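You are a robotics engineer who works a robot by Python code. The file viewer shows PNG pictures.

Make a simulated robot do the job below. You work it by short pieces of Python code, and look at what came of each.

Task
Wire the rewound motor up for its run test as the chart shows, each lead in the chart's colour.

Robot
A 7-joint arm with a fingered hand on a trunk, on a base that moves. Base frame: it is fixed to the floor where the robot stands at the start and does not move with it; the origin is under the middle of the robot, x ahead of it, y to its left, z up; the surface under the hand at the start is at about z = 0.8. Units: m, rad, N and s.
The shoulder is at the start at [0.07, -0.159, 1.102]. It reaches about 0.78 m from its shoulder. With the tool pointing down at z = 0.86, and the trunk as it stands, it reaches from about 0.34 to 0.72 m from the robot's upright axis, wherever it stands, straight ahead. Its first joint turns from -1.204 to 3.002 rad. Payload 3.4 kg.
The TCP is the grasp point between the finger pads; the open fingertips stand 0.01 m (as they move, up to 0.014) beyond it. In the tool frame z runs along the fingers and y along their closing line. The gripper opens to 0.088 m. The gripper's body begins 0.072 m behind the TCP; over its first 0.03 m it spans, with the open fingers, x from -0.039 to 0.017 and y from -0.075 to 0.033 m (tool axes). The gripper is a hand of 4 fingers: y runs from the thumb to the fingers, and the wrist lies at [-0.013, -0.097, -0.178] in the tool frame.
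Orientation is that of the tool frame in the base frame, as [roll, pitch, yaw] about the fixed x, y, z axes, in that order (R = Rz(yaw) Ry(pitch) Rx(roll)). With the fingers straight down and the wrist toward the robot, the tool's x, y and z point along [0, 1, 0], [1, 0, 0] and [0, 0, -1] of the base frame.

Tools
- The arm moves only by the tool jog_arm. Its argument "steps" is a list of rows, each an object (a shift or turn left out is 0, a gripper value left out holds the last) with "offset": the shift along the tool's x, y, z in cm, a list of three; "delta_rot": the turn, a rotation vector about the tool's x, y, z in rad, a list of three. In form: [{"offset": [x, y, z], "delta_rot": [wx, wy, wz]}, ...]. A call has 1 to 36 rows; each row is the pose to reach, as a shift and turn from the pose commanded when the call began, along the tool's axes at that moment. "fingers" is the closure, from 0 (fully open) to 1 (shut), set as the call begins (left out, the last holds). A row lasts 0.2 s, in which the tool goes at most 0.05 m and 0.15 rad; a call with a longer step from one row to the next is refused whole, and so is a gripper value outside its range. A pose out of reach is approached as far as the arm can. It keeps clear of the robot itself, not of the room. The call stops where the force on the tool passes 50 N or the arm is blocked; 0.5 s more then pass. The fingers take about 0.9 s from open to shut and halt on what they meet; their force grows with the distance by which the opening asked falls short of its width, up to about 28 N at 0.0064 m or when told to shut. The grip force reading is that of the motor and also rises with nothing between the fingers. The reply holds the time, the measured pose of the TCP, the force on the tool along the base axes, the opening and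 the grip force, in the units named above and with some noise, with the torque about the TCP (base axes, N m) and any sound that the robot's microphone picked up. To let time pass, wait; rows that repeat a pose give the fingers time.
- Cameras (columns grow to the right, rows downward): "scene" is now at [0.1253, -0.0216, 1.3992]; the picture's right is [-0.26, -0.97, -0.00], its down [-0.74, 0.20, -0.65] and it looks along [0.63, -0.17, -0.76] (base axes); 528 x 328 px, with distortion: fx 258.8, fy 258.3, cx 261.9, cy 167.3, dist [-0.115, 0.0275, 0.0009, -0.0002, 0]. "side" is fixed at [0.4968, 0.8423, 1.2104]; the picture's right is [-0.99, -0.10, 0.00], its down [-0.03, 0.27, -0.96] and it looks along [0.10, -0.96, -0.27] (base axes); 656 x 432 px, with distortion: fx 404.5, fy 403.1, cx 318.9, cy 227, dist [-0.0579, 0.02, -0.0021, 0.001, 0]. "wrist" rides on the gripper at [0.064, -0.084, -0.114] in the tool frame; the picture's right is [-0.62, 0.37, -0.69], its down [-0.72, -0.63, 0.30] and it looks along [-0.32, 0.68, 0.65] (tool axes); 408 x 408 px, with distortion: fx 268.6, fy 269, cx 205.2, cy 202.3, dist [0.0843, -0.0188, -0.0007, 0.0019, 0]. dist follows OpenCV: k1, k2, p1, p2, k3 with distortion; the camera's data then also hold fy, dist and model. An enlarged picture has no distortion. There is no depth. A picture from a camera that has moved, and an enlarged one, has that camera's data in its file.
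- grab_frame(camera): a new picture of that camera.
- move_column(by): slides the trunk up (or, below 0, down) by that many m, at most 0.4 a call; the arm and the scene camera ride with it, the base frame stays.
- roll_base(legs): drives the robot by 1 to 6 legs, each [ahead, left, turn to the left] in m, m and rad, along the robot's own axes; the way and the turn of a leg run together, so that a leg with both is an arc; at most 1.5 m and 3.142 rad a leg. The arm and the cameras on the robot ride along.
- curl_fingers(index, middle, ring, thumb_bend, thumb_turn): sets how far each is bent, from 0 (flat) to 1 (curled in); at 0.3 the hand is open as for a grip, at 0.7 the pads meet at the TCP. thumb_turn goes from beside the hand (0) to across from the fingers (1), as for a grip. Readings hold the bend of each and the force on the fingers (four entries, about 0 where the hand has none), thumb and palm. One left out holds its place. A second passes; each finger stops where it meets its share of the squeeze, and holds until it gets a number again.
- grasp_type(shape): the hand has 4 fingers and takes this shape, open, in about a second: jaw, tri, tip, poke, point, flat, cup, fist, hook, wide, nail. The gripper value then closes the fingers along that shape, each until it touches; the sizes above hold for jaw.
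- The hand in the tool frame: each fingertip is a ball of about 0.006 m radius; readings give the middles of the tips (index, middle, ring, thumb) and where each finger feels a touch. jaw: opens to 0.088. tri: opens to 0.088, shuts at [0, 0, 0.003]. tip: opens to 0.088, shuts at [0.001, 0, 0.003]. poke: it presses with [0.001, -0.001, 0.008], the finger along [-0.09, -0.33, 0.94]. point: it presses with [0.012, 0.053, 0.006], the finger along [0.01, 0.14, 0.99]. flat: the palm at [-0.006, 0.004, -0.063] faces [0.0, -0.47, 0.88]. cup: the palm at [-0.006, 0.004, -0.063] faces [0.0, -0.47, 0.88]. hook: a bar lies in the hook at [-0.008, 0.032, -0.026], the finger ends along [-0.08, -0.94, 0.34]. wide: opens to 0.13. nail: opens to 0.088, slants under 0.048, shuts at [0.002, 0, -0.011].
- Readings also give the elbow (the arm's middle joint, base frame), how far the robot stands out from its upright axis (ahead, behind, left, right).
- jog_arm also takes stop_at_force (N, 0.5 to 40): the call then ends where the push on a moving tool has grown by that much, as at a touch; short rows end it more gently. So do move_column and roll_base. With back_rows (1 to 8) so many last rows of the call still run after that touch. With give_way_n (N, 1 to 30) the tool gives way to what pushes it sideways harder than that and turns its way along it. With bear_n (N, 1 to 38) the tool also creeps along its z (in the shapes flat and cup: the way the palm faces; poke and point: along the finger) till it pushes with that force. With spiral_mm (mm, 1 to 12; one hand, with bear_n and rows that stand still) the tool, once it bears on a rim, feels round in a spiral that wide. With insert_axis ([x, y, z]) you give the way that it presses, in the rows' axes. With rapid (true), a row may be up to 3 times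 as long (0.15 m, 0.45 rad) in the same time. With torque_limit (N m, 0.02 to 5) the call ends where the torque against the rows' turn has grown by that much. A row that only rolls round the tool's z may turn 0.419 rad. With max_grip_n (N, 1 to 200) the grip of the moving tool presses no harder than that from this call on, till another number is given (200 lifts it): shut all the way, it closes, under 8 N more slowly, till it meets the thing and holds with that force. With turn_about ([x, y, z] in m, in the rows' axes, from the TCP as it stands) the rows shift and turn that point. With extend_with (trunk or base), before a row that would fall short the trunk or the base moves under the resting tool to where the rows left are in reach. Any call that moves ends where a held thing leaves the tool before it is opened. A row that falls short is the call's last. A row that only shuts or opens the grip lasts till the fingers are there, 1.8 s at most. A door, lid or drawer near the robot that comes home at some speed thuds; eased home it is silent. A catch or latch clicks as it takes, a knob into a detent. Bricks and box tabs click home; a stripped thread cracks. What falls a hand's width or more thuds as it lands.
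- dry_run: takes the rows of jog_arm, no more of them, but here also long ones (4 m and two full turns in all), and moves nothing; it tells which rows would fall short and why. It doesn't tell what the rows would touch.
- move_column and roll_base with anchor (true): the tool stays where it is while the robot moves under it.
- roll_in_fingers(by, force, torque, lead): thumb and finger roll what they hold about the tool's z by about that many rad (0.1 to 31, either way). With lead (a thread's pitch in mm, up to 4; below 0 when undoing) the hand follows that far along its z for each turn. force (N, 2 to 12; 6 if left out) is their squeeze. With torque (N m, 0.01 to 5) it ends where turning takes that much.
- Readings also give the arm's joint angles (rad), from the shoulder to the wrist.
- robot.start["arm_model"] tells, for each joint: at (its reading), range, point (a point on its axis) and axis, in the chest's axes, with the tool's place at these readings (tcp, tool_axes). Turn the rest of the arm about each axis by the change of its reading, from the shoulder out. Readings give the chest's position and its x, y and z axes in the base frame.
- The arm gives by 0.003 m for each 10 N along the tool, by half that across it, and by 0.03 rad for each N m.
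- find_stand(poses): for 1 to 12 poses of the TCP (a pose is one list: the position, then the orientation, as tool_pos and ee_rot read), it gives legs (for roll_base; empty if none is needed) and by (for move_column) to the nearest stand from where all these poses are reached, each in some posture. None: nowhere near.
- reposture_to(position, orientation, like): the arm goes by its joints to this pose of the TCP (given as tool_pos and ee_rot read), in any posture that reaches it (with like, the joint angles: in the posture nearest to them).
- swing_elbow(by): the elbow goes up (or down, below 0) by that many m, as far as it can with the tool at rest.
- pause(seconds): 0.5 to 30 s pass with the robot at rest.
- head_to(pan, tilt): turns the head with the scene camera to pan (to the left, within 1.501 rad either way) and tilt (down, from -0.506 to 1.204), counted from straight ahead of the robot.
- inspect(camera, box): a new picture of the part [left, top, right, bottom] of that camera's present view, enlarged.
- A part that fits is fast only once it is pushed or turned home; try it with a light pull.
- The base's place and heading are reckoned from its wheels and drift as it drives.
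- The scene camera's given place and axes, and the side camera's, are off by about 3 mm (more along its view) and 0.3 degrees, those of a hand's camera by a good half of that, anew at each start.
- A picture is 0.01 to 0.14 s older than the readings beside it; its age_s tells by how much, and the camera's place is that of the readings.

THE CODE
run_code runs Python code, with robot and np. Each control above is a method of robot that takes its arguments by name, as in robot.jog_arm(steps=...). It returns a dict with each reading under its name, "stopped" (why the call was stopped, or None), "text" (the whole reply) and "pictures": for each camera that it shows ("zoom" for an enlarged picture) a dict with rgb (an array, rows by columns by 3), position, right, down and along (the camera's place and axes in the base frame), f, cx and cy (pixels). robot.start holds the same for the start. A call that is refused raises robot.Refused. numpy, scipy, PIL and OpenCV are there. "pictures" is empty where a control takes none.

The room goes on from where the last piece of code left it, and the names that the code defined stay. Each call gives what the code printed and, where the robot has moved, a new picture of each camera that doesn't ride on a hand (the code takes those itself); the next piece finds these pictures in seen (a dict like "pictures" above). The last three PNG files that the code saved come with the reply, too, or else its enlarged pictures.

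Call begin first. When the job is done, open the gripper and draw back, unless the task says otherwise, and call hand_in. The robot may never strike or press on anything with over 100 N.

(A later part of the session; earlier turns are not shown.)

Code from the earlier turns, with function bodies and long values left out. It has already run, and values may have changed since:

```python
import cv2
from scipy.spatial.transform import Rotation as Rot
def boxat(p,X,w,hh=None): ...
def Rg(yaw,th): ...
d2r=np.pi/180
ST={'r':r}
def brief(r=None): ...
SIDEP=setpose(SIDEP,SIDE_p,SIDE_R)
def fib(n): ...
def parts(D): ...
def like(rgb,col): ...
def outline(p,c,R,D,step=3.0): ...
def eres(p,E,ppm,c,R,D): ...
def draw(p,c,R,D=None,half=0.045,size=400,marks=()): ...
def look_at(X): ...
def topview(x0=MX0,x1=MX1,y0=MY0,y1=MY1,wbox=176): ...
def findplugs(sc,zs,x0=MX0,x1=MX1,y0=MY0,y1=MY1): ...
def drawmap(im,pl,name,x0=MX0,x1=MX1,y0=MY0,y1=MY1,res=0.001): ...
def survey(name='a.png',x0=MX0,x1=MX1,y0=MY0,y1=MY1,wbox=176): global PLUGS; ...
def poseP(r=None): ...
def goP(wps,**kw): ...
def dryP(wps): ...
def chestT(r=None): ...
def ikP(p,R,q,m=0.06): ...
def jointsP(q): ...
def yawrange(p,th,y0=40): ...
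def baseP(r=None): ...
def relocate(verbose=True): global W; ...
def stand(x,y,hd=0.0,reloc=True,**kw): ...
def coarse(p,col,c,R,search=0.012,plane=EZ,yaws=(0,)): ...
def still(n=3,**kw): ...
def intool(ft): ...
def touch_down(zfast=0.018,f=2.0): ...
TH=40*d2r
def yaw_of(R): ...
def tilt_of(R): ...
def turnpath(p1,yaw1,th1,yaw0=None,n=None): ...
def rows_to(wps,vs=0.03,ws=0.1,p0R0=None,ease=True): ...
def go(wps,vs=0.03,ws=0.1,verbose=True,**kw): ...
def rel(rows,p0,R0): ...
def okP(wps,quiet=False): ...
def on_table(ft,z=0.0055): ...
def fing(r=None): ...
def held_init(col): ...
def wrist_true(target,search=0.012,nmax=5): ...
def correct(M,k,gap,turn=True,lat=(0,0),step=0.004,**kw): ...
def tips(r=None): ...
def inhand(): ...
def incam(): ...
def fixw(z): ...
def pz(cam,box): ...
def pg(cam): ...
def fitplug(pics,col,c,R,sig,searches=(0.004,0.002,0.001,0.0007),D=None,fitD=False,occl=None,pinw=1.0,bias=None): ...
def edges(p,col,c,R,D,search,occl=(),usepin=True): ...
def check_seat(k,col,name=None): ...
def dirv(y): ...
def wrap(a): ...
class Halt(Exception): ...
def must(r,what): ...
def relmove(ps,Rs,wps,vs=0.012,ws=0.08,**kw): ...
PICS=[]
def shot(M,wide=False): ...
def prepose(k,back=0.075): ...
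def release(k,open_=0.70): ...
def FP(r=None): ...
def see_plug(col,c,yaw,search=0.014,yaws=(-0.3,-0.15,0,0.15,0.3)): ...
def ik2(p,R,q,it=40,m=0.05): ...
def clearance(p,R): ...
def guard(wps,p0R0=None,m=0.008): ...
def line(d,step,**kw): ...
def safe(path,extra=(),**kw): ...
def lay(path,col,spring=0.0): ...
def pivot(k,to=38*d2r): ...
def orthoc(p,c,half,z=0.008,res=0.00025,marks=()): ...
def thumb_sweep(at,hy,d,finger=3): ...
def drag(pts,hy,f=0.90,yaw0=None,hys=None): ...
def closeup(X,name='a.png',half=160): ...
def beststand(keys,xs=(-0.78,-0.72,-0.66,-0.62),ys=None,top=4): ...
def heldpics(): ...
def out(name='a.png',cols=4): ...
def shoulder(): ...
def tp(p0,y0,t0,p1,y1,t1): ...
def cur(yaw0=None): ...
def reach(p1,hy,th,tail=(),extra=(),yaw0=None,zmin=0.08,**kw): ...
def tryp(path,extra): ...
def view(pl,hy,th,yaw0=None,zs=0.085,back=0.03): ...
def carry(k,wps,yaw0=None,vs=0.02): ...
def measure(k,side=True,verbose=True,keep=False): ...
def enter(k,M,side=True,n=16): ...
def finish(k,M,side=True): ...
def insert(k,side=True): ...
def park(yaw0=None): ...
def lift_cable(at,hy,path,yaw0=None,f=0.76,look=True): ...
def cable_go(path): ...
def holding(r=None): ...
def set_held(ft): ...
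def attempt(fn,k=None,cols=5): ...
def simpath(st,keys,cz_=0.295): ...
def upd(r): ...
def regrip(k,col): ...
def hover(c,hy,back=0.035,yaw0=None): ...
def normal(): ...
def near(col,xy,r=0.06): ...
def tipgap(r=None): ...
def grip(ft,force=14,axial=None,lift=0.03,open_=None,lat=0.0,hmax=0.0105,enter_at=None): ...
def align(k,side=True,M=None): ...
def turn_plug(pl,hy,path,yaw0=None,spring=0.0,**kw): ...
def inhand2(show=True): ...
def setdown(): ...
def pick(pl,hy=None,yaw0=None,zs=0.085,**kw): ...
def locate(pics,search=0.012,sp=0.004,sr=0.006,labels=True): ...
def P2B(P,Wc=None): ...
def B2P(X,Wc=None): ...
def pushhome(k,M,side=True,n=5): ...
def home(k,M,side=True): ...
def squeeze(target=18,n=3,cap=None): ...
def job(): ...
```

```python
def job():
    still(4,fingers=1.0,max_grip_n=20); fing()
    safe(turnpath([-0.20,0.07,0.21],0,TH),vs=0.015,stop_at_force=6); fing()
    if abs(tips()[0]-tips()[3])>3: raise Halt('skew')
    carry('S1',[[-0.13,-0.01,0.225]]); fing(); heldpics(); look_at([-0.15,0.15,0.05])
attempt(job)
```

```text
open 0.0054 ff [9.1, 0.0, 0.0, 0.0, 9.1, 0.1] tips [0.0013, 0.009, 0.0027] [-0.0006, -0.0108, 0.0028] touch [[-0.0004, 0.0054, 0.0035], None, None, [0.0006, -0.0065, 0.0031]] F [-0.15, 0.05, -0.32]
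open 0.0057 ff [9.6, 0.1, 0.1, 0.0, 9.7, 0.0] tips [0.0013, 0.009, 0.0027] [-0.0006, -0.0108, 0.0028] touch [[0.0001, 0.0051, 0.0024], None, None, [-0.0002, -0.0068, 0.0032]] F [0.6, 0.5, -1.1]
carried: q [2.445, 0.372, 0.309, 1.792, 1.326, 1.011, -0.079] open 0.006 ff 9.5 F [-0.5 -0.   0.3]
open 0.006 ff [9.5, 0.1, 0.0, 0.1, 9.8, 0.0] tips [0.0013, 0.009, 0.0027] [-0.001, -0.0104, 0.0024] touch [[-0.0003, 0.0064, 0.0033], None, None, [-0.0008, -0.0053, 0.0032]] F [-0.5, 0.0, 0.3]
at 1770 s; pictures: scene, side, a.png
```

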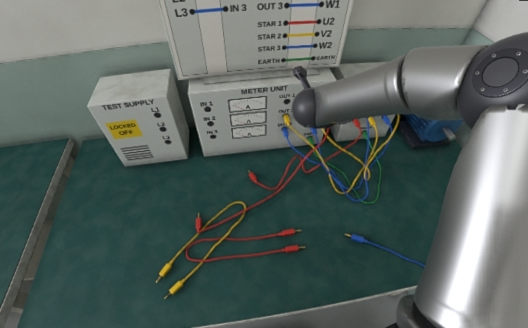

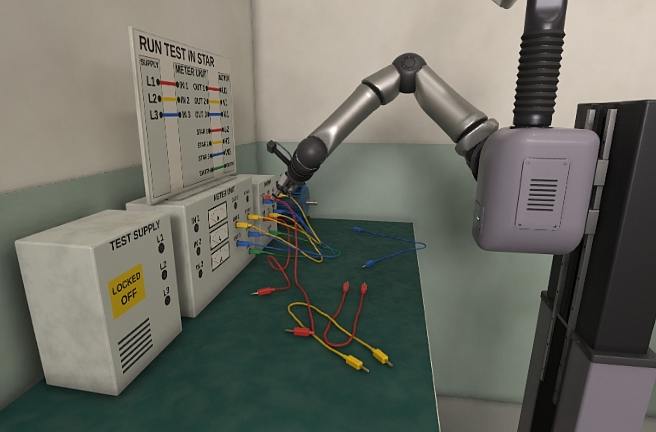

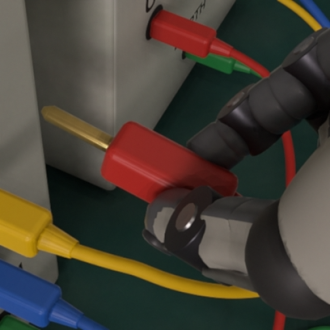

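```python
def job():
    insert('S1')
attempt(job,'S1')
```

```text
tip [-34.5  -1.1  12. ] yaw 0.4 pit 13.2 | loc 10 0.07 | fit [(39, 61), (27, 24)] | hand [ 6.7 -1.  -4.1] [  2 -13   1] F [ 0.1  0.2 -0.4]
 tip [-11.9   0.3   2.1] yaw 0.9 pit 3.9 | loc 8 0.02 | fit [(41, 62), (27, 24)] | hand [ 6.7 -1.  -3.9] [  2 -17   2] F [ 0.3  0.5 -0.2]
 tip [-5.4  0.5  1.3] yaw 1.0 pit 5.0 | loc 6 0.01 | fit [(39, 63), (24, 24)] | hand [ 6.7 -0.9 -3.7] [  2 -18   2] F [0.1 0.2 0.1]
 tip [-1.5 -0.1  2.5] yaw -0.7 pit 3.9 | loc 3 0.01 | fit [(40, 58), (26, 22)] | hand [ 6.9 -1.2 -3.6] [  2 -22   1] F [-0.1  0.2 -0.4]
 tip [-5.   0.2  3.6] yaw -2.4 pit 7.6 | loc 0 0.00 | fit [(40, 62), (11, 19)] | hand [ 7.1 -1.6 -3.5] [  3 -26  -1] F [-0.2  0.1 -0. ]
HALT poor measure
at 1786 s; pictures: scene, side, a.png
```

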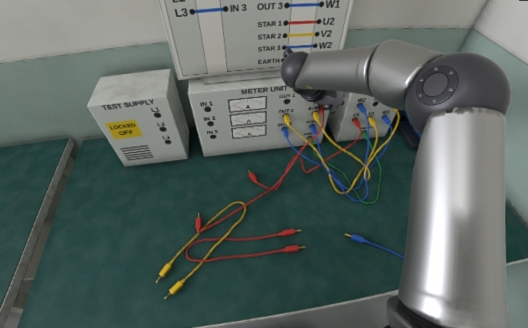

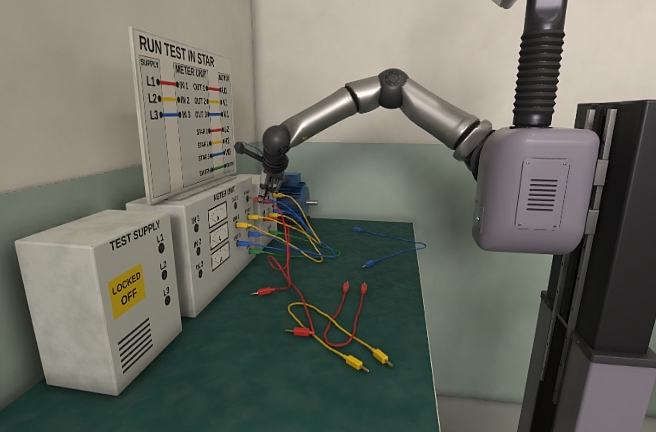

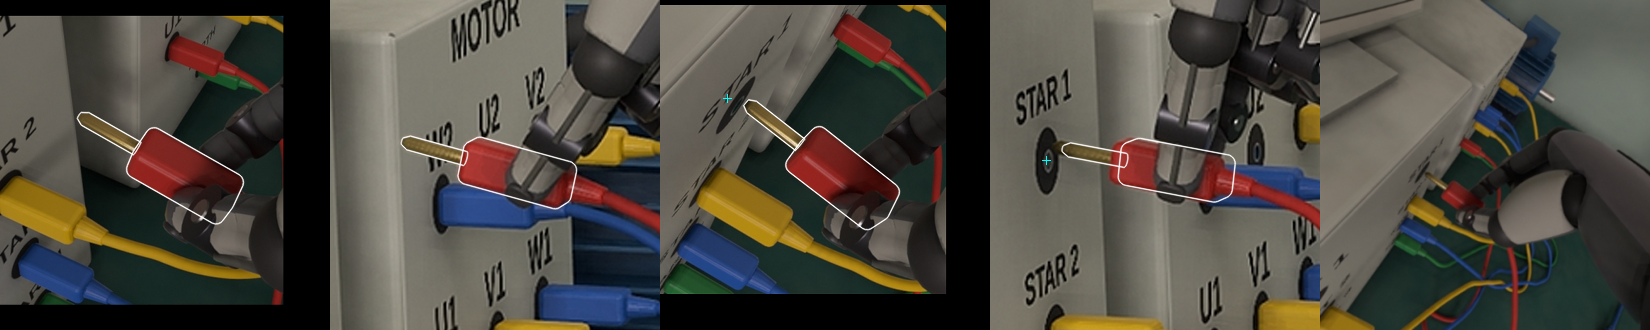

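```python
def squeeze(target=18,n=3,cap=None):
    lim=target+0.5
    for i in range(n):
        r=still(4,fingers=1.0,max_grip_n=lim); f=0.5*(r['finger forces'][0]+r['finger forces'][4])
        if f>=target-2.0 or lim>=200 or (cap and lim>=cap): break
        lim=lim*target/max(f,1); lim=200 if lim>30 else lim
        if cap: lim=min(lim,cap)
    print(' squeeze %.1f (limit %.0f)'%(f,lim))
def job():
    p,R=poseP(); print(p,tilt_of(R)/d2r,clearance(p,R))
    must(line([-0.07,0,0.01],0.01,stop_at_force=4),'back')
    safe([(np.array([-0.19,0.07,0.20]),Rg(0,25*d2r)),(np.array([-0.205,0.085,0.04]),Rg(0,25*d2r))],vs=0.015,stop_at_force=3); fing(); heldpics()
    pl=setdown(); pick(pl,hy=0.0,zs=0.05,force=15,axial=-0.0078); brief(); fing()
attempt(job)
```

```text
[-0.0433 -0.0218  0.1898] 21.830080316844008 (np.float64(0.024062666904200506), ('chart', 4))
open 0.0061 ff [9.7, 0.1, 0.1, 0.0, 9.7, 0.0] tips [0.0009, 0.0092, 0.0033] [-0.0003, -0.0096, 0.0027] touch [[0.001, 0.0063, 0.0038], None, None, [0.0008, -0.0065, 0.0026]] F [-0.2, 0.8, 0.6]
touch at [-0.2044  0.088   0.0147] True
seen: [-0.2001  0.0774  0.0049] d [ -1.6 -10.4  -1.1] yaw 9.1 roll,pitch [-1.1 -0.7] [(59, 38)] [0.068] score 0.91
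seen: [-0.1982  0.0787  0.0058] d [ 1.8  1.3 -0.2] yaw 8.6 roll,pitch [0.9 0.4] [(58, 42)] [0.051] score 0.96
down: 5.8 mm over the plug axis, Fz 3.1 touch [0, 0, 0, 1]
 squeeze 11.5 (limit 200)
in hand [ 6.6 -2.1 -5. ] roll,pitch,yaw [2. 0. 0.] [(52, 42)] [  2.2 -10.1  -2.    2.1   9.3  -0.2]
t 1830.3 p [0.5997, -0.0838, 0.8413] rpy [-3.141, -0.695, 0.092] F [0.0, -1.0, 0.3] open 0.0075 q [2.171, 0.007, 0.307, 2.208, 0.976, 1.126, 0.778] elb [0.4496, -0.0759, 1.2525] chest [0.1449, 0.0948, 1.1174] stop None
open 0.0075 ff [11.5, 0.0, 0.0, 0.0, 11.5, 0.1] tips [0.0004, 0.0101, 0.0029] [0.0015, -0.0093, 0.0015] touch [[0.0009, 0.0067, 0.0025], None, None, [0.0013, -0.0052, 0.0021]] F [-0.26, -0.15, -0.17]
at 1830 s; pictures: scene, side, a.png
```

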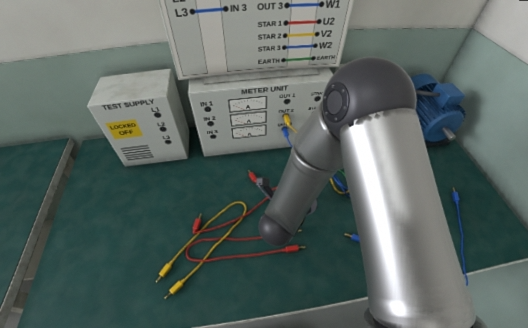

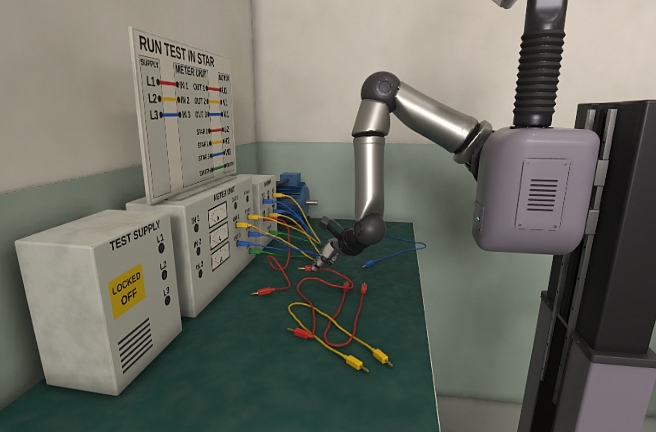

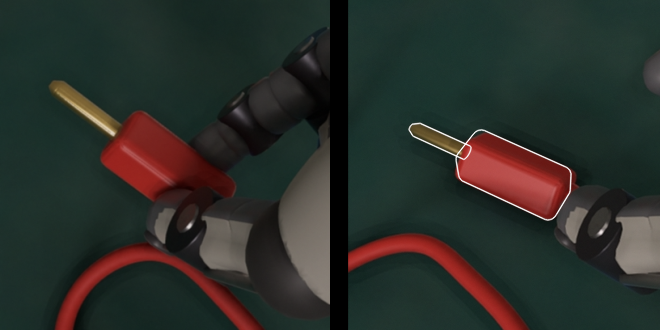

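```python
_correct0=correct
def correct(M,k,gap,turn=True,**kw):
    if turn:
        pit=np.arcsin(M['a'][2]); t=tilt_of(M['Rt'])
        if t-pit<26*d2r:   # do not follow a tipping plug below 26 degrees of hand tilt
            keep=pit-max(0,t-26*d2r); a=Rot.from_rotvec([0,keep,0]).as_matrix()@M['a']; M=dict(M,a=a); print(' pitch left %.0f'%(keep/d2r))
    return _correct0(M,k,gap,turn=turn,**kw)
def job():
    safe(turnpath([-0.20,0.07,0.21],0,TH),vs=0.02,stop_at_force=6); fing()
    if abs(tips()[0]-tips()[3])>3: raise Halt('skew')
    carry('S1',[[-0.13,-0.01,0.215]]); fing()
    if abs(tips()[0]-tips()[3])>3: raise Halt('skew')
    insert('S1')
attempt(job,'S1')
```

```text
open 0.0078 ff [12.0, 0.0, 0.0, 0.0, 12.1, 0.1] tips [0.0004, 0.0101, 0.0029] [0.0015, -0.0093, 0.0015] touch [[0.0013, 0.0066, 0.0029], None, None, [0.0009, -0.0037, 0.002]] F [-0.3, 0.1, 0.0]
carried: q [2.463, 0.288, 0.236, 1.789, 1.377, 0.939, -0.054] open 0.0078 ff 12.0 F [ 0.6  1.4 -1.2]
open 0.0078 ff [12.0, 0.0, 0.1, 0.0, 12.1, 0.1] tips [0.0004, 0.0101, 0.0029] [0.0015, -0.0093, 0.0015] touch [[0.0012, 0.0064, 0.0027], None, None, [0.0011, -0.0055, 0.0024]] F [0.7, 1.4, -1.2]
 tip [-33.1  -3.5   5.2] yaw -0.2 pit 3.1 | loc 5 0.09 | fit [(37, 55), (25, 23)] | hand [ 6.4 -2.  -4.1] [ 2 -3  0] F [ 0.2  0.4 -0.5]
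 tip [-12.7   0.4  -0.3] yaw -0.1 pit 1.2 | loc 10 0.09 | fit [(37, 55), (24, 23)] | hand [ 6.5 -2.2 -4.3] [ 3 -4  0] F [ 0.2 -0.2 -0. ]
 tip [-4.4  0.4  1.3] yaw -0.3 pit 1.8 | loc 10 0.08 | fit [(37, 57), (26, 23)] | hand [ 6.6 -2.2 -4.3] [ 3 -5  0] F [ 0.   0.3 -0.4]
 tip [-2.6 -0.3 -0.4] yaw -0.4 pit 2.3 | loc 9 0.09 | fit [(38, 57), (25, 23)] | hand [ 6.6 -2.2 -4.3] [ 4 -5  0] F [-0.2 -0.1 -0.5]
 tip [ 1.1 -0.8  0.5] yaw 0.3 pit 2.6 | loc 9 0.05 | fit [(37, 45), (25, 17)] | hand [ 6.5 -2.2 -4.3] [ 4 -5  1] F [-0.3  0.3 -0.2]
 squeeze 12.1 (limit 200)
 tip [ 6.4 -0.1 -0.2] yaw -0.5 pit 0.5 | loc 6 0.04 | fit [(38, 24), (23, 11)] | hand [ 6.1 -1.9 -4.6] [ 4 -3  0] F [-1.3  0.3 -0.1]
  [heard snap at 1865.6]
 heard snap
 tip [17.9  0.1 -0.2] yaw 0.7 pit -0.6 | loc 4 0.01 | fit [(36, 0), (25, 0)] | hand [ 4.9 -2.3 -4.7] [ 4 -2  1] F [-8.1  0.7  0.2]
 heard []
S1 seat: gap -0.2 mm dz 0.0 [(47, 0)]
DONE S1
at 1874 s; pictures: scene, side, a.png
```

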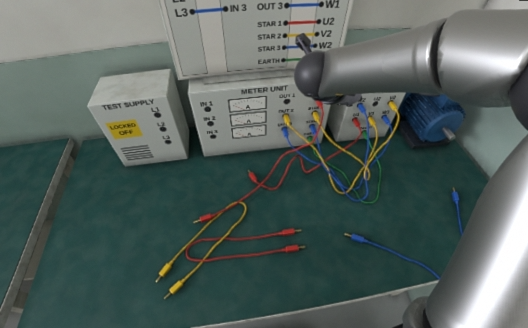

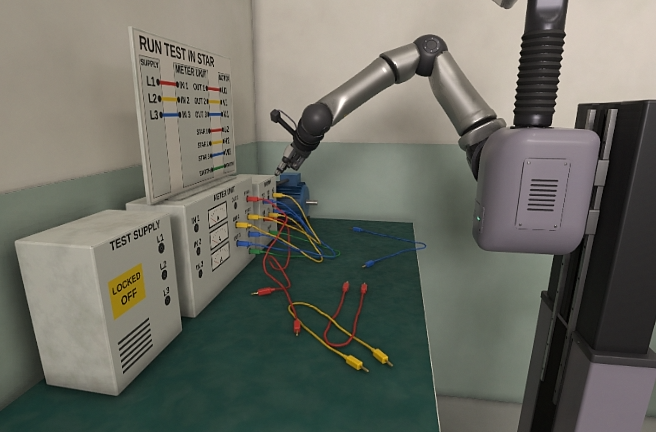

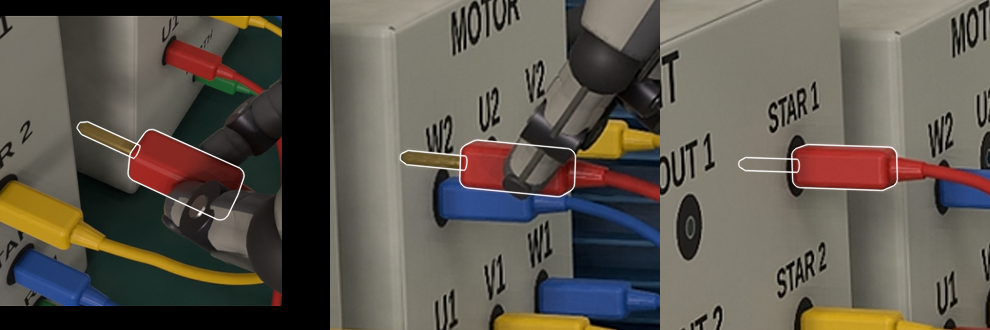

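```python
def job():
    park(); look_at([-0.22,0.2,0]); survey('b.png',y0=-0.2,y1=0.62)
    closeup([-0.21,0.28,0],'c.png')
attempt(job)
```

```text
0 red [-0.1041  0.1704] 20.3 (16, 7)
1 red [-0.2167  0.3094] 103.1 (22, 15)
2 red [-0.288  0.105] -89.5 (24, 16)
3 red [-0.3315  0.1059] -90.1 (23, 16)
4 yellow [-0.3397  0.4085] 140.4 (22, 16)
5 yellow [-0.3826  0.382 ] 129.1 (23, 15)
6 blue [-0.1612 -0.069 ] 14.4 (9, 0)
7 blue [-0.3332 -0.0629] 59.3 (24, 15)
at 1880 s; pictures: scene, side, b.png, c.png, a.png
```

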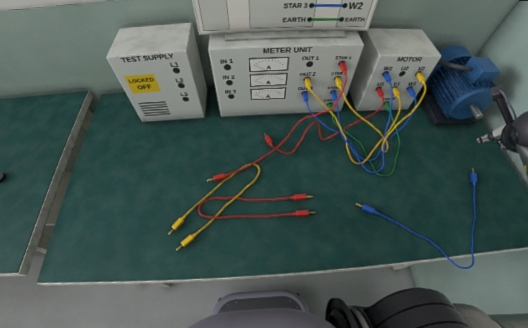

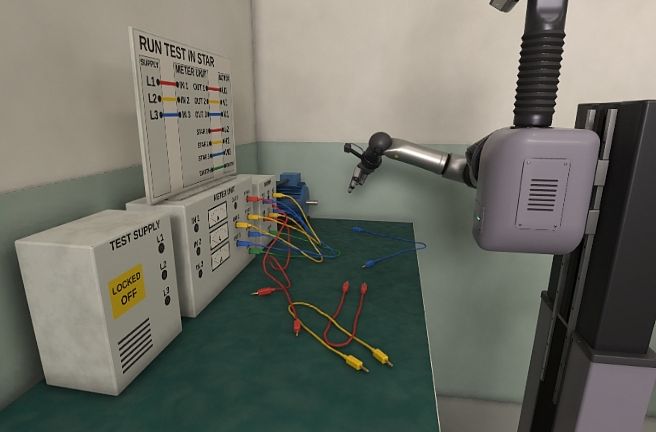

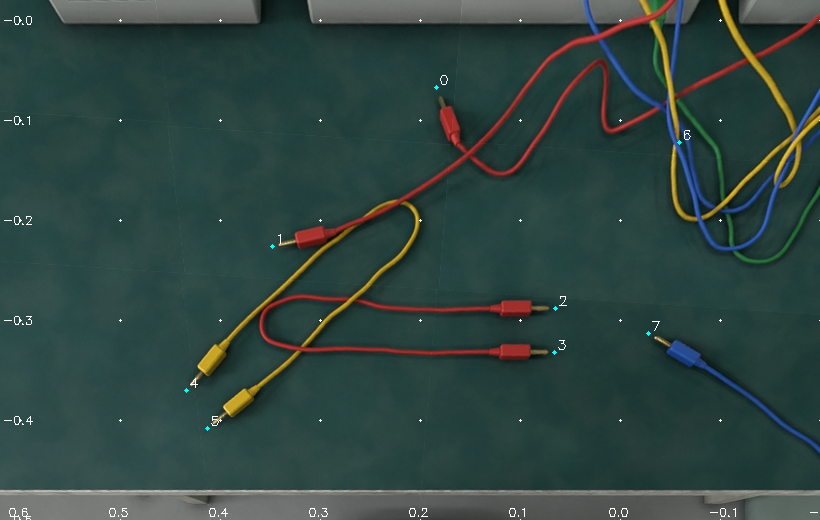

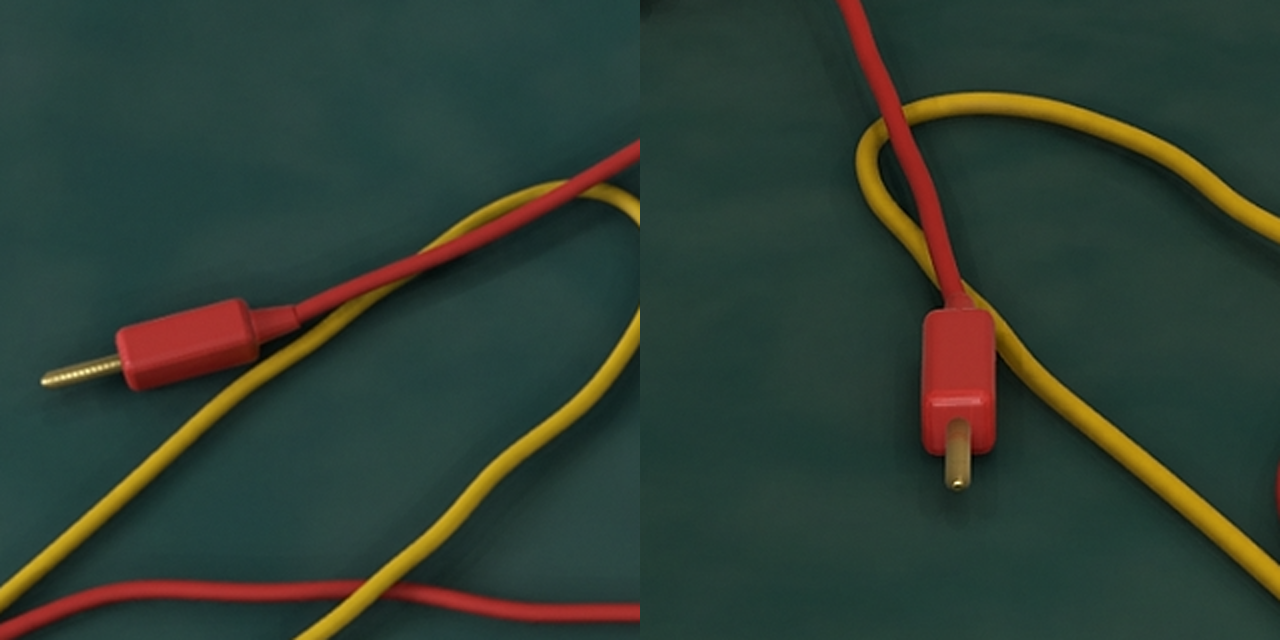

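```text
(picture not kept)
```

```python
pl=PLUGS[1]; c=np.r_[pl['c'][:2],0.012]
print('tilted'); beststand([(c+[0,0,0.08],pl['yaw'],TH),(c,pl['yaw'],TH),(c+[0,0,0.1],pl['yaw'],TH),([-0.25,0.15,0.2],0,TH)],xs=(-0.78,-0.72,-0.66,-0.62),ys=np.arange(0.0,0.45,0.08))
print('down'); beststand([(c+[0,0,0.08],pl['yaw'],0),(c,pl['yaw'],0),([-0.215,0.11,0.04],0,0),([-0.215,0.11,0.012],0,0)],xs=(-0.84,-0.78,-0.72,-0.66),ys=np.arange(0.0,0.45,0.08))
```

```text
tilted
(0.4, 0.22, -0.78, 0.24, 1.5, [[2.0, 0.4, 0.7, 1.6, 0.7, -0.1, -0.8], [1.7, 0.4, 0.8, 1.5, 0.6, 0.0, -1.0], [2.1, 0.3, 0.6, 1.6, 0.7, -0.1, -0.8], [2.3, 0.3, 0.8, 1.9, 1.4, 1.5, 0.1]])
(0.43, 0.28, -0.78, 0.16, 1.3, [[2.0, 0.1, 0.7, 1.5, 0.9, 0.0, -0.9], [1.7, 0.2, 0.9, 1.3, 0.7, 0.1, -1.0], [2.1, 0.1, 0.7, 1.5, 0.9, -0.0, -0.8], [2.3, 0.0, 0.9, 1.7, 1.6, 1.6, 0.1]])
(0.35, 0.21, -0.78, 0.32, 1.5, [[2.1, 0.5, 0.6, 1.6, 0.7, -0.2, -0.9], [1.8, 0.6, 0.7, 1.5, 0.6, -0.1, -1.1], [2.1, 0.5, 0.5, 1.6, 0.6, -0.2, -0.8], [2.3, 0.6, 0.8, 2.0, 1.2, 1.5, -0.0]])
(0.35, 0.22, -0.72, 0.16, 1.6, [[1.9, 0.3, 0.9, 1.8, 0.6, 0.3, -0.7], [1.6, 0.3, 1.0, 1.6, 0.4, 0.3, -0.8], [2.0, 0.3, 0.9, 1.8, 0.7, 0.2, -0.8], [2.4, 0.1, 1.0, 1.9, 1.6, 1.6, 0.3]])
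down
(0.47, 0.18, -0.78, 0.32, 1.3, [[2.0, 0.4, 0.9, 1.7, 1.3, 0.7, -1.9], [1.9, 0.4, 0.8, 1.6, 1.0, 0.7, -1.7], [1.9, 0.4, 0.7, 1.3, 1.6, 1.4, -0.8], [1.8, 0.3, 0.7, 1.3, 1.6, 1.4, -0.8]])
(0.46, 0.19, -0.78, 0.4, 1.3, [[2.1, 0.7, 0.8, 1.8, 1.3, 0.7, -2.1], [1.9, 0.6, 0.7, 1.7, 1.0, 0.6, -1.8], [1.9, 0.5, 0.7, 1.3, 1.5, 1.4, -0.9], [1.9, 0.5, 0.7, 1.3, 1.5, 1.3, -0.9]])
(0.42, 0.17, -0.72, 0.16, 1.4, [[1.9, 0.1, 1.1, 1.6, 1.2, 1.0, -1.6], [1.7, 0.0, 1.1, 1.5, 1.0, 1.0, -1.5], [1.9, 0.1, 0.8, 1.4, 1.8, 1.5, -0.4], [1.8, 0.0, 0.8, 1.4, 1.8, 1.5, -0.4]])
(0.44, 0.15, -0.72, 0.24, 1.5, [[2.0, 0.3, 1.0, 1.8, 1.2, 0.9, -1.6], [1.8, 0.2, 0.9, 1.8, 0.9, 0.9, -1.5], [2.0, 0.3, 0.7, 1.6, 1.7, 1.5, -0.5], [1.9, 0.2, 0.7, 1.5, 1.7, 1.4, -0.5]])
at 1880 s; pictures: none, as the robot has not moved
```

```python
def job():
    stand(-0.76,0.21); pick(near('red',[-0.2167,0.3094],0.02),open_=0.68,lat=-0.001,force=15,axial=-0.0072); brief(); fing(); heldpics()
attempt(job)
```

```text
relocate: n 41 med 0.04 dW [ 0.5  0.8 -0.1  0.9]
base [-0.7645  0.2102  0.0018]
seen: [-0.2152  0.309   0.0062] d [ 1.5 -0.4  0.2] yaw 103.2 roll,pitch [0.  0.1] [(68, 25)] [0.031] score 1.0
down: 5.6 mm over the plug axis, Fz 3.0 touch [1, 0, 0, 1]
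 squeeze 13.1 (limit 27)
in hand [ 7.4  0.4 -6.6] roll,pitch,yaw [-3.  4. 12.] [(52, 55)] [ 2.6 -7.7 -2.3  1.4  9.9 -3.8]
 poor grip, again
touch at [-0.2127  0.3029  0.0161] True
seen: [-0.2126  0.3082  0.0058] d [-1.1 -0.2 -0.2] yaw 113.9 roll,pitch [0.5 0.4] [(69, 34)] [0.041] score 1.0
seen: [-0.2131  0.3098  0.0059] d [-0.5  1.7 -0.1] yaw 114.0 roll,pitch [0.2 0.3] [(69, 28)] [0.035] score 0.97
down: 6.0 mm over the plug axis, Fz 2.0 touch [0, 0, 0, 1]
 squeeze 14.1 (limit 29)
in hand [ 7.2  0.2 -6. ] roll,pitch,yaw [-2.  2.  5.] [(51, 53)] [ 3.  -8.3 -2.   1.6 10.4 -2.8]
t 1932.6 p [0.6126, 0.1401, 0.8403] rpy [3.139, -0.704, 1.927] F [0.7, -0.4, -0.1] open 0.0022 q [1.754, 0.278, 0.738, 1.346, 0.503, -0.227, -0.867] elb [0.378, -0.1527, 1.1446] chest [0.049, 0.0817, 1.1164] stop None
open 0.0022 ff [14.1, 0.0, 0.0, 0.1, 14.0, 0.0] tips [0.001, 0.0083, 0.0034] [-0.0006, -0.0104, 0.0032] touch [[-0.0006, 0.0058, 0.0035], None, None, [0.0002, -0.0072, 0.0033]] F [-0.39, -0.02, -0.21]
at 1933 s; pictures: scene, side, a.png
```

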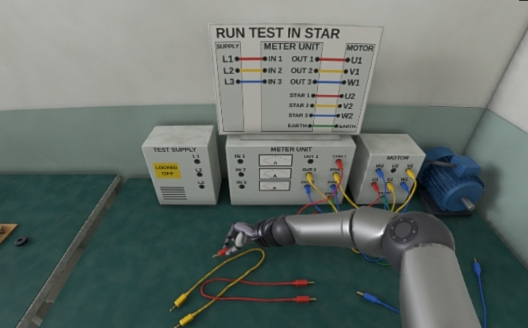

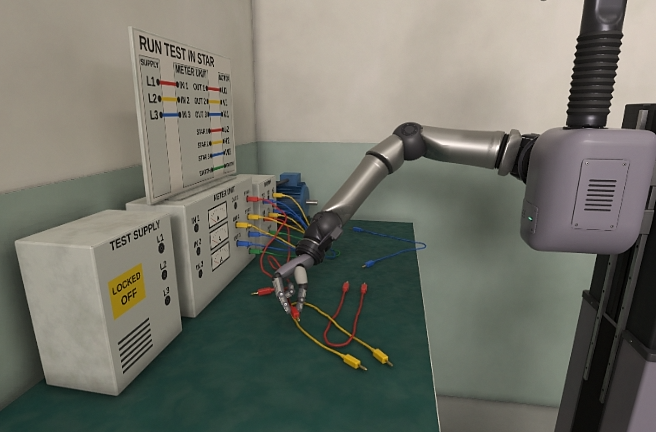

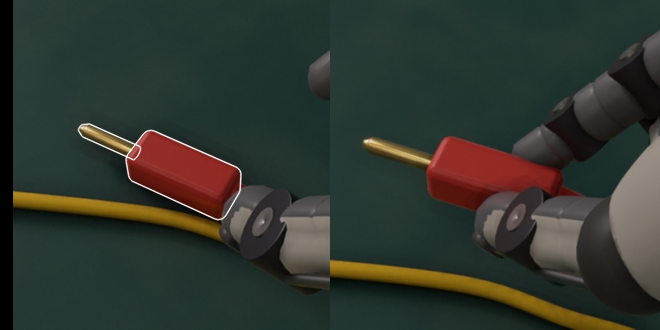

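```python
def chk():
    fing()
    if abs(tips()[0]-tips()[3])>3.2 or not holding(): raise Halt('skew or lost')
def job():
    safe(turnpath([-0.22,0.25,0.14],95*d2r,TH),vs=0.02,stop_at_force=6)
    safe(turnpath([-0.26,0.13,0.22],25*d2r,TH),vs=0.02,stop_at_force=6); chk()
    safe(turnpath([-0.28,-0.08,0.24],0,TH),vs=0.02,stop_at_force=6); chk()
    stand(-0.666,0.085); print(poseP()[0])
    carry('U2',[[-0.13,-0.21,0.20]]); chk(); measure('U2',keep=True)
attempt(job,'U2')
```

```text
open 0.0017 ff [13.5, 0.0, 0.0, 0.0, 13.4, 0.0] tips [0.001, 0.0083, 0.0034] [-0.0006, -0.0104, 0.0032] touch [[0.0007, 0.0049, 0.004], None, None, [0.0003, -0.0074, 0.0036]] F [-0.2, -0.2, 0.1]
open 0.0019 ff [14.4, 0.1, 0.1, 0.0, 14.4, 0.0] tips [0.001, 0.0083, 0.0034] [0.0001, -0.01, 0.0031] touch [[0.0004, 0.0042, 0.004], None, None, [0.0003, -0.007, 0.0027]] F [-0.1, -0.4, -0.6]
relocate: n 29 med 0.02 dW [0.7 2.  0.1 2. ]
base [-0.6688  0.0876  0.0079]
[-0.1803 -0.2008  0.2392]
carried: q [2.225, 0.787, 0.593, 1.808, 0.963, 1.255, -0.188] open 0.0012 ff 13.9 F [ 0.  -0.2 -0.6]
open 0.0012 ff [13.9, 0.0, 0.0, 0.0, 14.0, 0.0] tips [0.001, 0.0083, 0.0034] [-0.0009, -0.0097, 0.0031] touch [[-0.0002, 0.0053, 0.0042], None, None, [0.0001, -0.0068, 0.0028]] F [0.0, -0.2, -0.6]
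 tip [-34.5   3.4   2.5] yaw 6.1 pit -0.2 | loc 5 0.02 | fit [(35, 55), (16, 14)] | hand [ 7.1 -0.3 -6.1] [0 0 6] F [-0.1  0.1  0.1]
at 1963 s; pictures: scene, side, a.png
```

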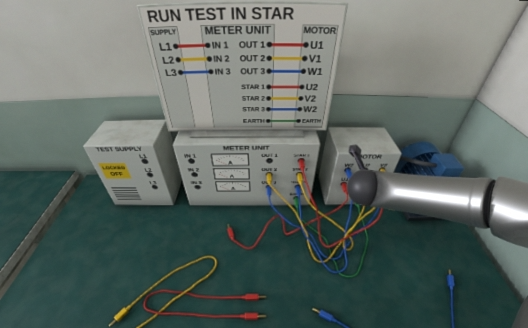

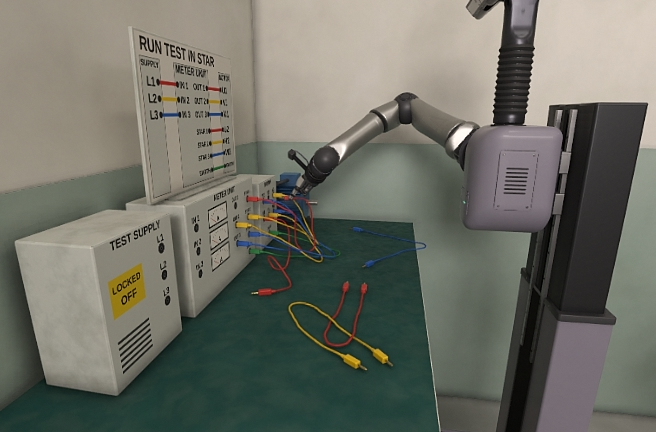

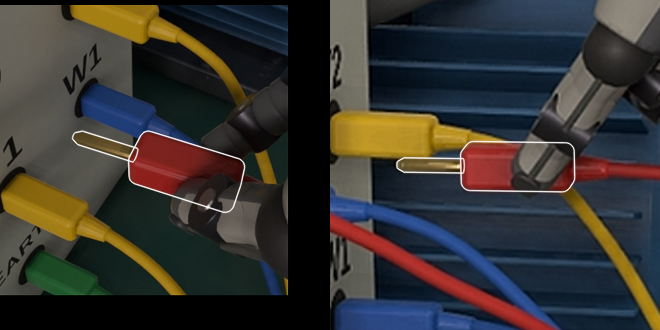

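```python
def job():
    finish('U2',align('U2',M=ST['M']))
attempt(job,'U2')
```

```text
tip [-12.2   0.6  -0.4] yaw 0.8 pit 0.2 | loc 6 0.01 | fit [(36, 56), (21, 17)] | hand [ 7.1 -0.3 -6.1] [0 0 7] F [0.3 0.  0.1]
 tip [-4.4 -0.3  0.5] yaw -0.9 pit 0.6 | loc 7 0.02 | fit [(36, 56), (16, 12)] | hand [ 7.4 -0.5 -5.9] [0 0 5] F [-0.3  0.1 -0. ]
 tip [-1.2 -2.1 -1.1] yaw -1.3 pit -0.1 | loc 7 0.02 | fit [(36, 51), (16, 8)] | hand [ 7.6 -0.7 -6.1] [1 0 5] F [-0.4  0.3 -0.5]
 tip [-1.7  0.6 -0.4] yaw -0.6 pit -0.2 | loc 7 0.02 | fit [(35, 56), (16, 10)] | hand [ 7.4 -0.6 -6.2] [1 0 6] F [-0.2  0.3 -0.1]
 tip [0.4 0.4 0.1] yaw -0.9 pit -0.7 | loc 7 0.02 | fit [(36, 45), (16, 8)] | hand [ 7.3 -0.5 -6.2] [1 1 6] F [-0.1  0.1  0. ]
 tip [ 3.4 -0.4 -0.7] yaw -1.9 pit -1.5 | loc 7 0.03 | fit [(37, 35), (13, 6)] | hand [ 7.3 -0.7 -6.3] [1 2 5] F [ 0.1 -0.1 -0.5]
 squeeze 20.9 (limit 18)
 tip [ 6.2 -0.4 -0.3] yaw 0.5 pit -2.0 | loc 7 0.02 | fit [(34, 26), (15, 3)] | hand [ 6.5 -1.4 -6.6] [1 2 7] F [-2.5 -0.3  0. ]
  [heard snap at 1983.8]
 heard snap
 tip [17.9 -0.3 -0.2] yaw -0.5 pit -1.2 | loc 6 0.03 | fit [(35, 0), (11, 0)] | hand [ 6.  -1.3 -6.3] [2 1 6] F [-8.  -0.  -0.3]
 heard []
U2 seat: gap 0.1 mm dz -0.3 [(21, 0)]
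DONE U2
at 1991 s; pictures: scene, side, a.png
```

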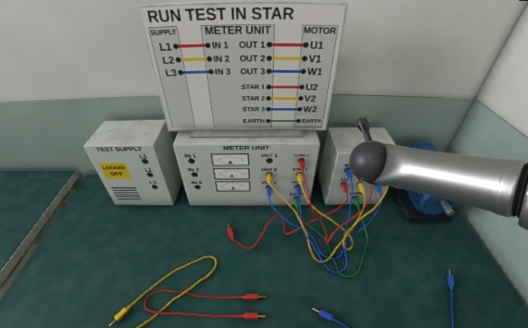

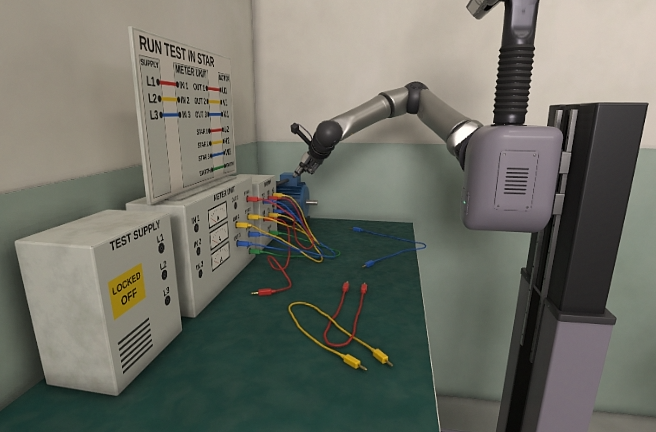

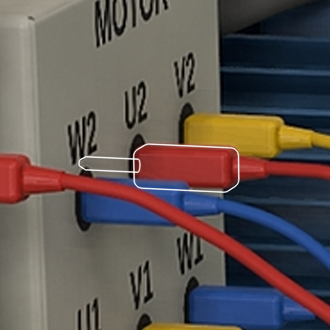

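```python
def job():
    safe((np.array([-0.2,-0.15,0.25]),Rg(0,TH)),vs=0.03); stand(-0.665,0.29); 
    pl=dict(col='red',c=np.array([-0.1041,0.1704,0.006]),yaw=18*d2r)
    safe((np.array([-0.2,0.13,0.2]),Rg(0,TH)),vs=0.03)
    pick(pl,force=15); chk()
    safe(turnpath([-0.125,0.14,0.13],5*d2r,TH),vs=0.015,stop_at_force=5); chk()
    carry('O1',[[-0.115,0.09,0.205]]); chk(); measure('O1',keep=True)
attempt(job,'O1')
```

```text
relocate: n 27 med 0.03 dW [-0.6  1.2  0.1  1.3]
base [-0.6648  0.2885  0.0046]
seen: [-0.107   0.1697  0.0057] d [-2.9 -0.7 -0.3] yaw 19.7 roll,pitch [0.3 1.4] [(66, 43)] [0.043] score 0.95
down: 5.6 mm over the plug axis, Fz 3.0 touch [0, 0, 0, 1]
 squeeze 12.3 (limit 200)
in hand [ 8.4 -2.3 -4. ] roll,pitch,yaw [ 5. -2. -5.] [(52, 44)] [ 3.3 -9.5 -2.3  3.6  8.9  0.7]
open 0.006 ff [11.7, 0.0, 0.0, 0.0, 11.6, 0.1] tips [0.001, 0.0095, 0.0039] [0.0032, -0.0089, 0.0018] touch [[0.0012, 0.0059, 0.0024], None, None, [0.0023, -0.0051, 0.0031]] F [0.23, 0.19, -0.09]
open 0.002 ff [16.4, 0.1, 0.1, 0.1, 16.6, 0.1] tips [0.002, 0.0034, 0.0024] [-0.0138, -0.0062, -0.0003] touch [[-0.0012, 0.0015, 0.0032], None, None, [-0.0107, -0.0058, -0.0009]] F [0.1, -0.2, -1.1]
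HALT skew or lost
at 2020 s; pictures: scene, side, a.png
```

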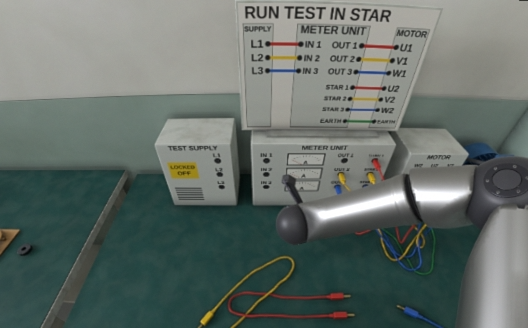

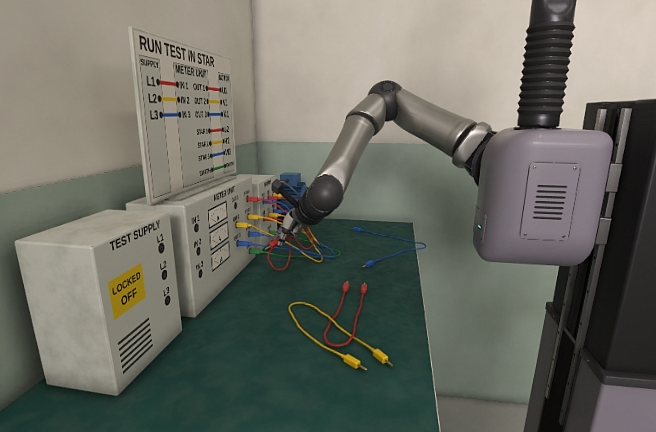

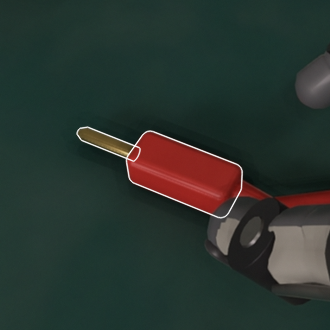

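```python
def job():
    heldpics()
    safe([(np.array([-0.135,0.175,0.07]),Rg(5*d2r,TH)),(np.array([-0.135,0.18,0.04]),Rg(5*d2r,TH))],vs=0.015,stop_at_force=3); fing(); heldpics()
    still(6,fingers=1.0,max_grip_n=4); fing(); heldpics()
    p=poseP()[0]; PICS.append(cv2.resize(pz('side',boxat(SIDEP,p,110))['rgb'],(330,330)))
attempt(job)
```

```text
open 0.0014 ff [17.6, 0.0, 0.0, 0.0, 17.7, 0.0] tips [0.0022, 0.0001, 0.0011] [-0.014, -0.0042, -0.0009] touch [[-0.0011, -0.0001, 0.0007], None, None, [-0.0114, -0.0039, -0.0019]] F [1.1, 0.4, 0.6]
open 0.0 ff [5.1, 0.0, 0.1, 0.1, 5.1, 0.0] tips [0.0004, 0.0084, 0.0042] [-0.0062, -0.0106, 0.0029] touch [[0.0013, 0.0059, 0.004], None, None, [-0.0047, -0.0066, 0.0023]] F [0.06, 0.02, -0.23]
at 2026 s; pictures: scene, side, a.png
```

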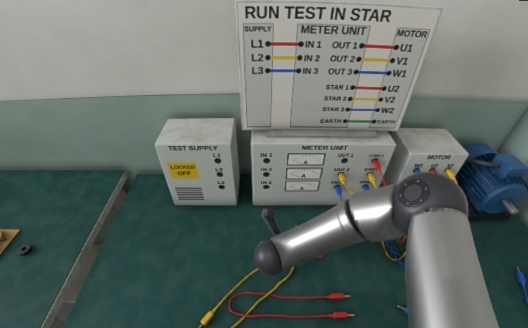

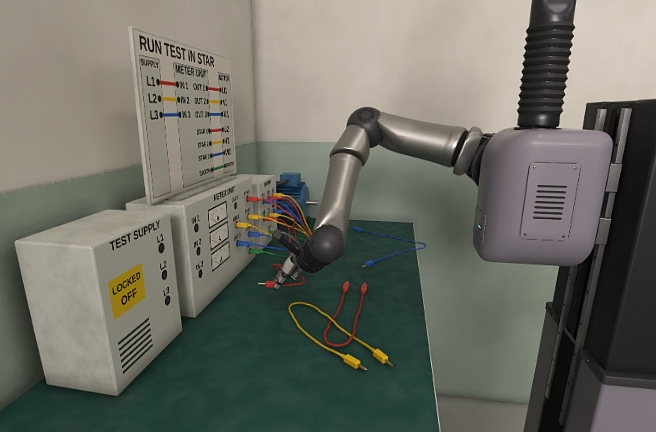

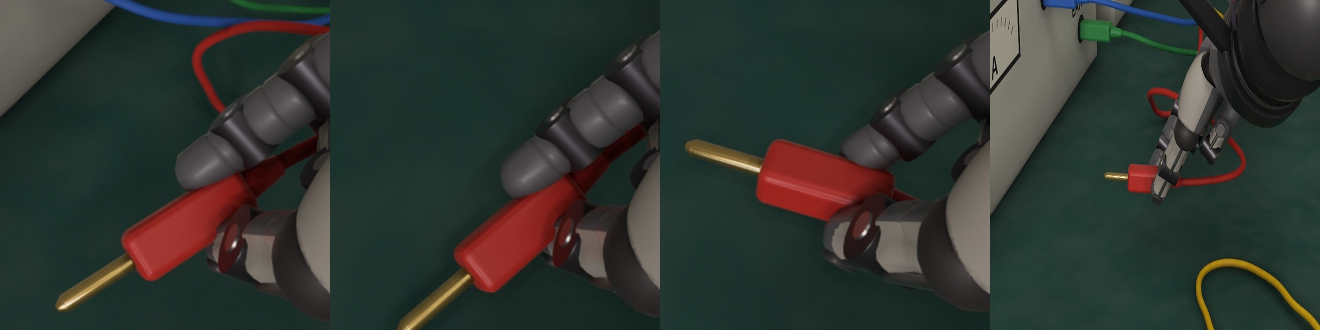

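```python
_sq=squeeze
def squeeze(target=18,n=3,cap=None):
    if target<=15 and cap is None: cap=26
    return _sq(target,n,cap)
def job():
    pl=setdown(); pl['yaw']=0.3; pick(pl,hy=0.3,zs=0.05,force=14,axial=-0.0068); chk()
    safe(turnpath([-0.125,0.14,0.13],5*d2r,TH),vs=0.015,stop_at_force=5); chk()
    carry('O1',[[-0.115,0.09,0.205]]); chk(); measure('O1',keep=True)
attempt(job,'O1')
```

```text
touch at [-0.1342  0.1793  0.0155] True
seen: [-0.1281  0.1811  0.0059] d [ 3.   2.8 -0.1] yaw 40.8 roll,pitch [-0.   0.5] [(72, 44)] [0.064] score 1.02
seen: [-0.1284  0.1818  0.0059] d [-0.3  0.6 -0.1] yaw 41.0 roll,pitch [0.3 0.2] [(70, 40)] [0.036] score 1.02
down: 7.2 mm over the plug axis, Fz 2.9 touch [0, 0, 0, 1]
 squeeze 10.3 (limit 26)
in hand [ 7.4 -2.2 -4.7] roll,pitch,yaw [-1. -1.  5.] [(52, 53)] [  2.5 -10.4  -0.9   3.5   8.6  -1.4]
open 0.0097 ff [10.3, 0.0, 0.1, 0.0, 10.3, 0.0] tips [0.0013, 0.0104, 0.0023] [0.0018, -0.0086, 0.0033] touch [[0.001, 0.0065, 0.0027], None, None, [0.0019, -0.0049, 0.0023]] F [0.61, 0.03, 0.03]
open 0.0081 ff [10.6, 0.0, 0.0, 0.0, 10.5, 0.0] tips [0.0013, 0.0104, 0.0023] [0.0024, -0.0088, 0.0018] touch [[0.0005, 0.007, 0.0032], None, None, [0.0015, -0.0045, 0.003]] F [0.1, 0.0, 0.7]
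carried: q [2.332, 0.539, 0.565, 1.826, 1.19, 1.269, -0.106] open 0.0089 ff 10.3 F [0.8 0.3 0.2]
open 0.0089 ff [10.3, 0.1, 0.1, 0.0, 10.4, 0.0] tips [0.0013, 0.0104, 0.0023] [0.0008, -0.0092, 0.0011] touch [[0.0005, 0.007, 0.003], None, None, [0.0006, -0.0051, 0.0021]] F [0.8, 0.3, 0.2]
 tip [-32.4  -2.5   4.1] yaw 2.5 pit 1.0 | loc 9 0.02 | fit [(37, 51), (27, 26)] | hand [ 7.1 -2.1 -4.7] [ 2 -1  3] F [-0.2  0.1 -0.1]
at 2064 s; pictures: scene, side, a.png
```

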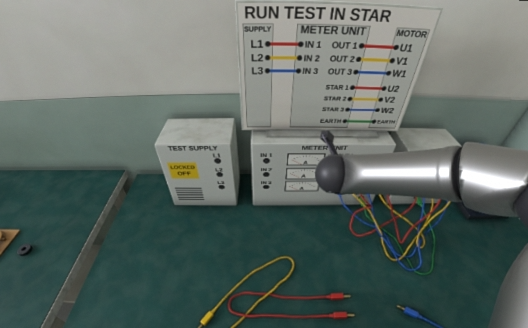

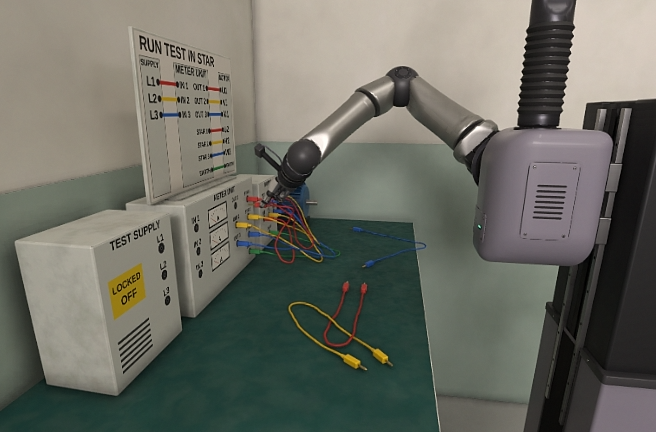

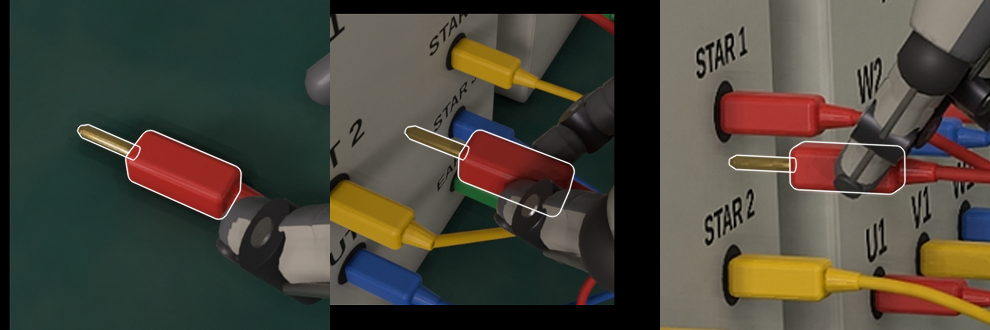

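```python
def job():
    finish('O1',align('O1',M=ST['M']))
    park(); look_at([-0.25,0.1,0]); survey('b.png',y0=-0.5,y1=0.55)
attempt(job,'O1')
```

```text
tip [-10.4  -0.6  -1.2] yaw -2.3 pit -0.1 | loc 11 0.02 | fit [(38, 54), (27, 24)] | hand [ 7.5 -2.3 -4.6] [ 2 -1  0] F [ 0.1 -0.3 -0.5]
 tip [-7.  -0.4 -0. ] yaw -1.3 pit -0.1 | loc 12 0.02 | fit [(37, 55), (26, 24)] | hand [ 7.2 -2.2 -4.6] [ 2 -1  1] F [-0.  -0.1 -0.3]
 tip [-1.   0.3 -0.2] yaw -1.0 pit -0.0 | loc 12 0.03 | fit [(37, 51), (25, 22)] | hand [ 7.2 -2.2 -4.7] [ 3 -1  2] F [-0.2 -0.  -0.5]
 tip [ 1.9  0.  -0.4] yaw -1.1 pit 0.1 | loc 12 0.03 | fit [(37, 40), (26, 17)] | hand [ 7.3 -2.3 -4.7] [ 3 -1  2] F [-0.   0.4 -0.2]
 squeeze 17.9 (limit 18)
 tip [5.5 0.1 0. ] yaw -0.8 pit -1.2 | loc 11 0.02 | fit [(36, 27), (24, 12)] | hand [ 6.4 -2.6 -4.9] [3 0 2] F [-2.3 -0.7 -0.4]
  [heard snap at 2081.9]
 heard snap
 tip [17.9 -0.  -0.3] yaw -0.7 pit -1.5 | loc 7 0.01 | fit [(37, 0), (26, 0)] | hand [ 5.7 -2.7 -5. ] [3 0 2] F [-9.8 -0.7 -0.8]
 heard []
O1 seat: gap -0.1 mm dz -0.0 [(51, 0)]
DONE O1
0 red [-0.2882  0.1052] -89.6 (22, 14)
1 red [-0.3316  0.106 ] -90.3 (23, 12)
2 yellow [-0.3357  0.406 ] 142.8 (24, 16)
3 yellow [-0.3825  0.3821] 129.5 (28, 16)
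4 blue [-0.1556 -0.0698] 8.1 (9, 0)
5 blue [-0.2662 -0.4016] -24.2 (18, 8)
6 blue [-0.3334 -0.0626] 58.9 (18, 13)
at 2096 s; pictures: scene, side, b.png, a.png
```

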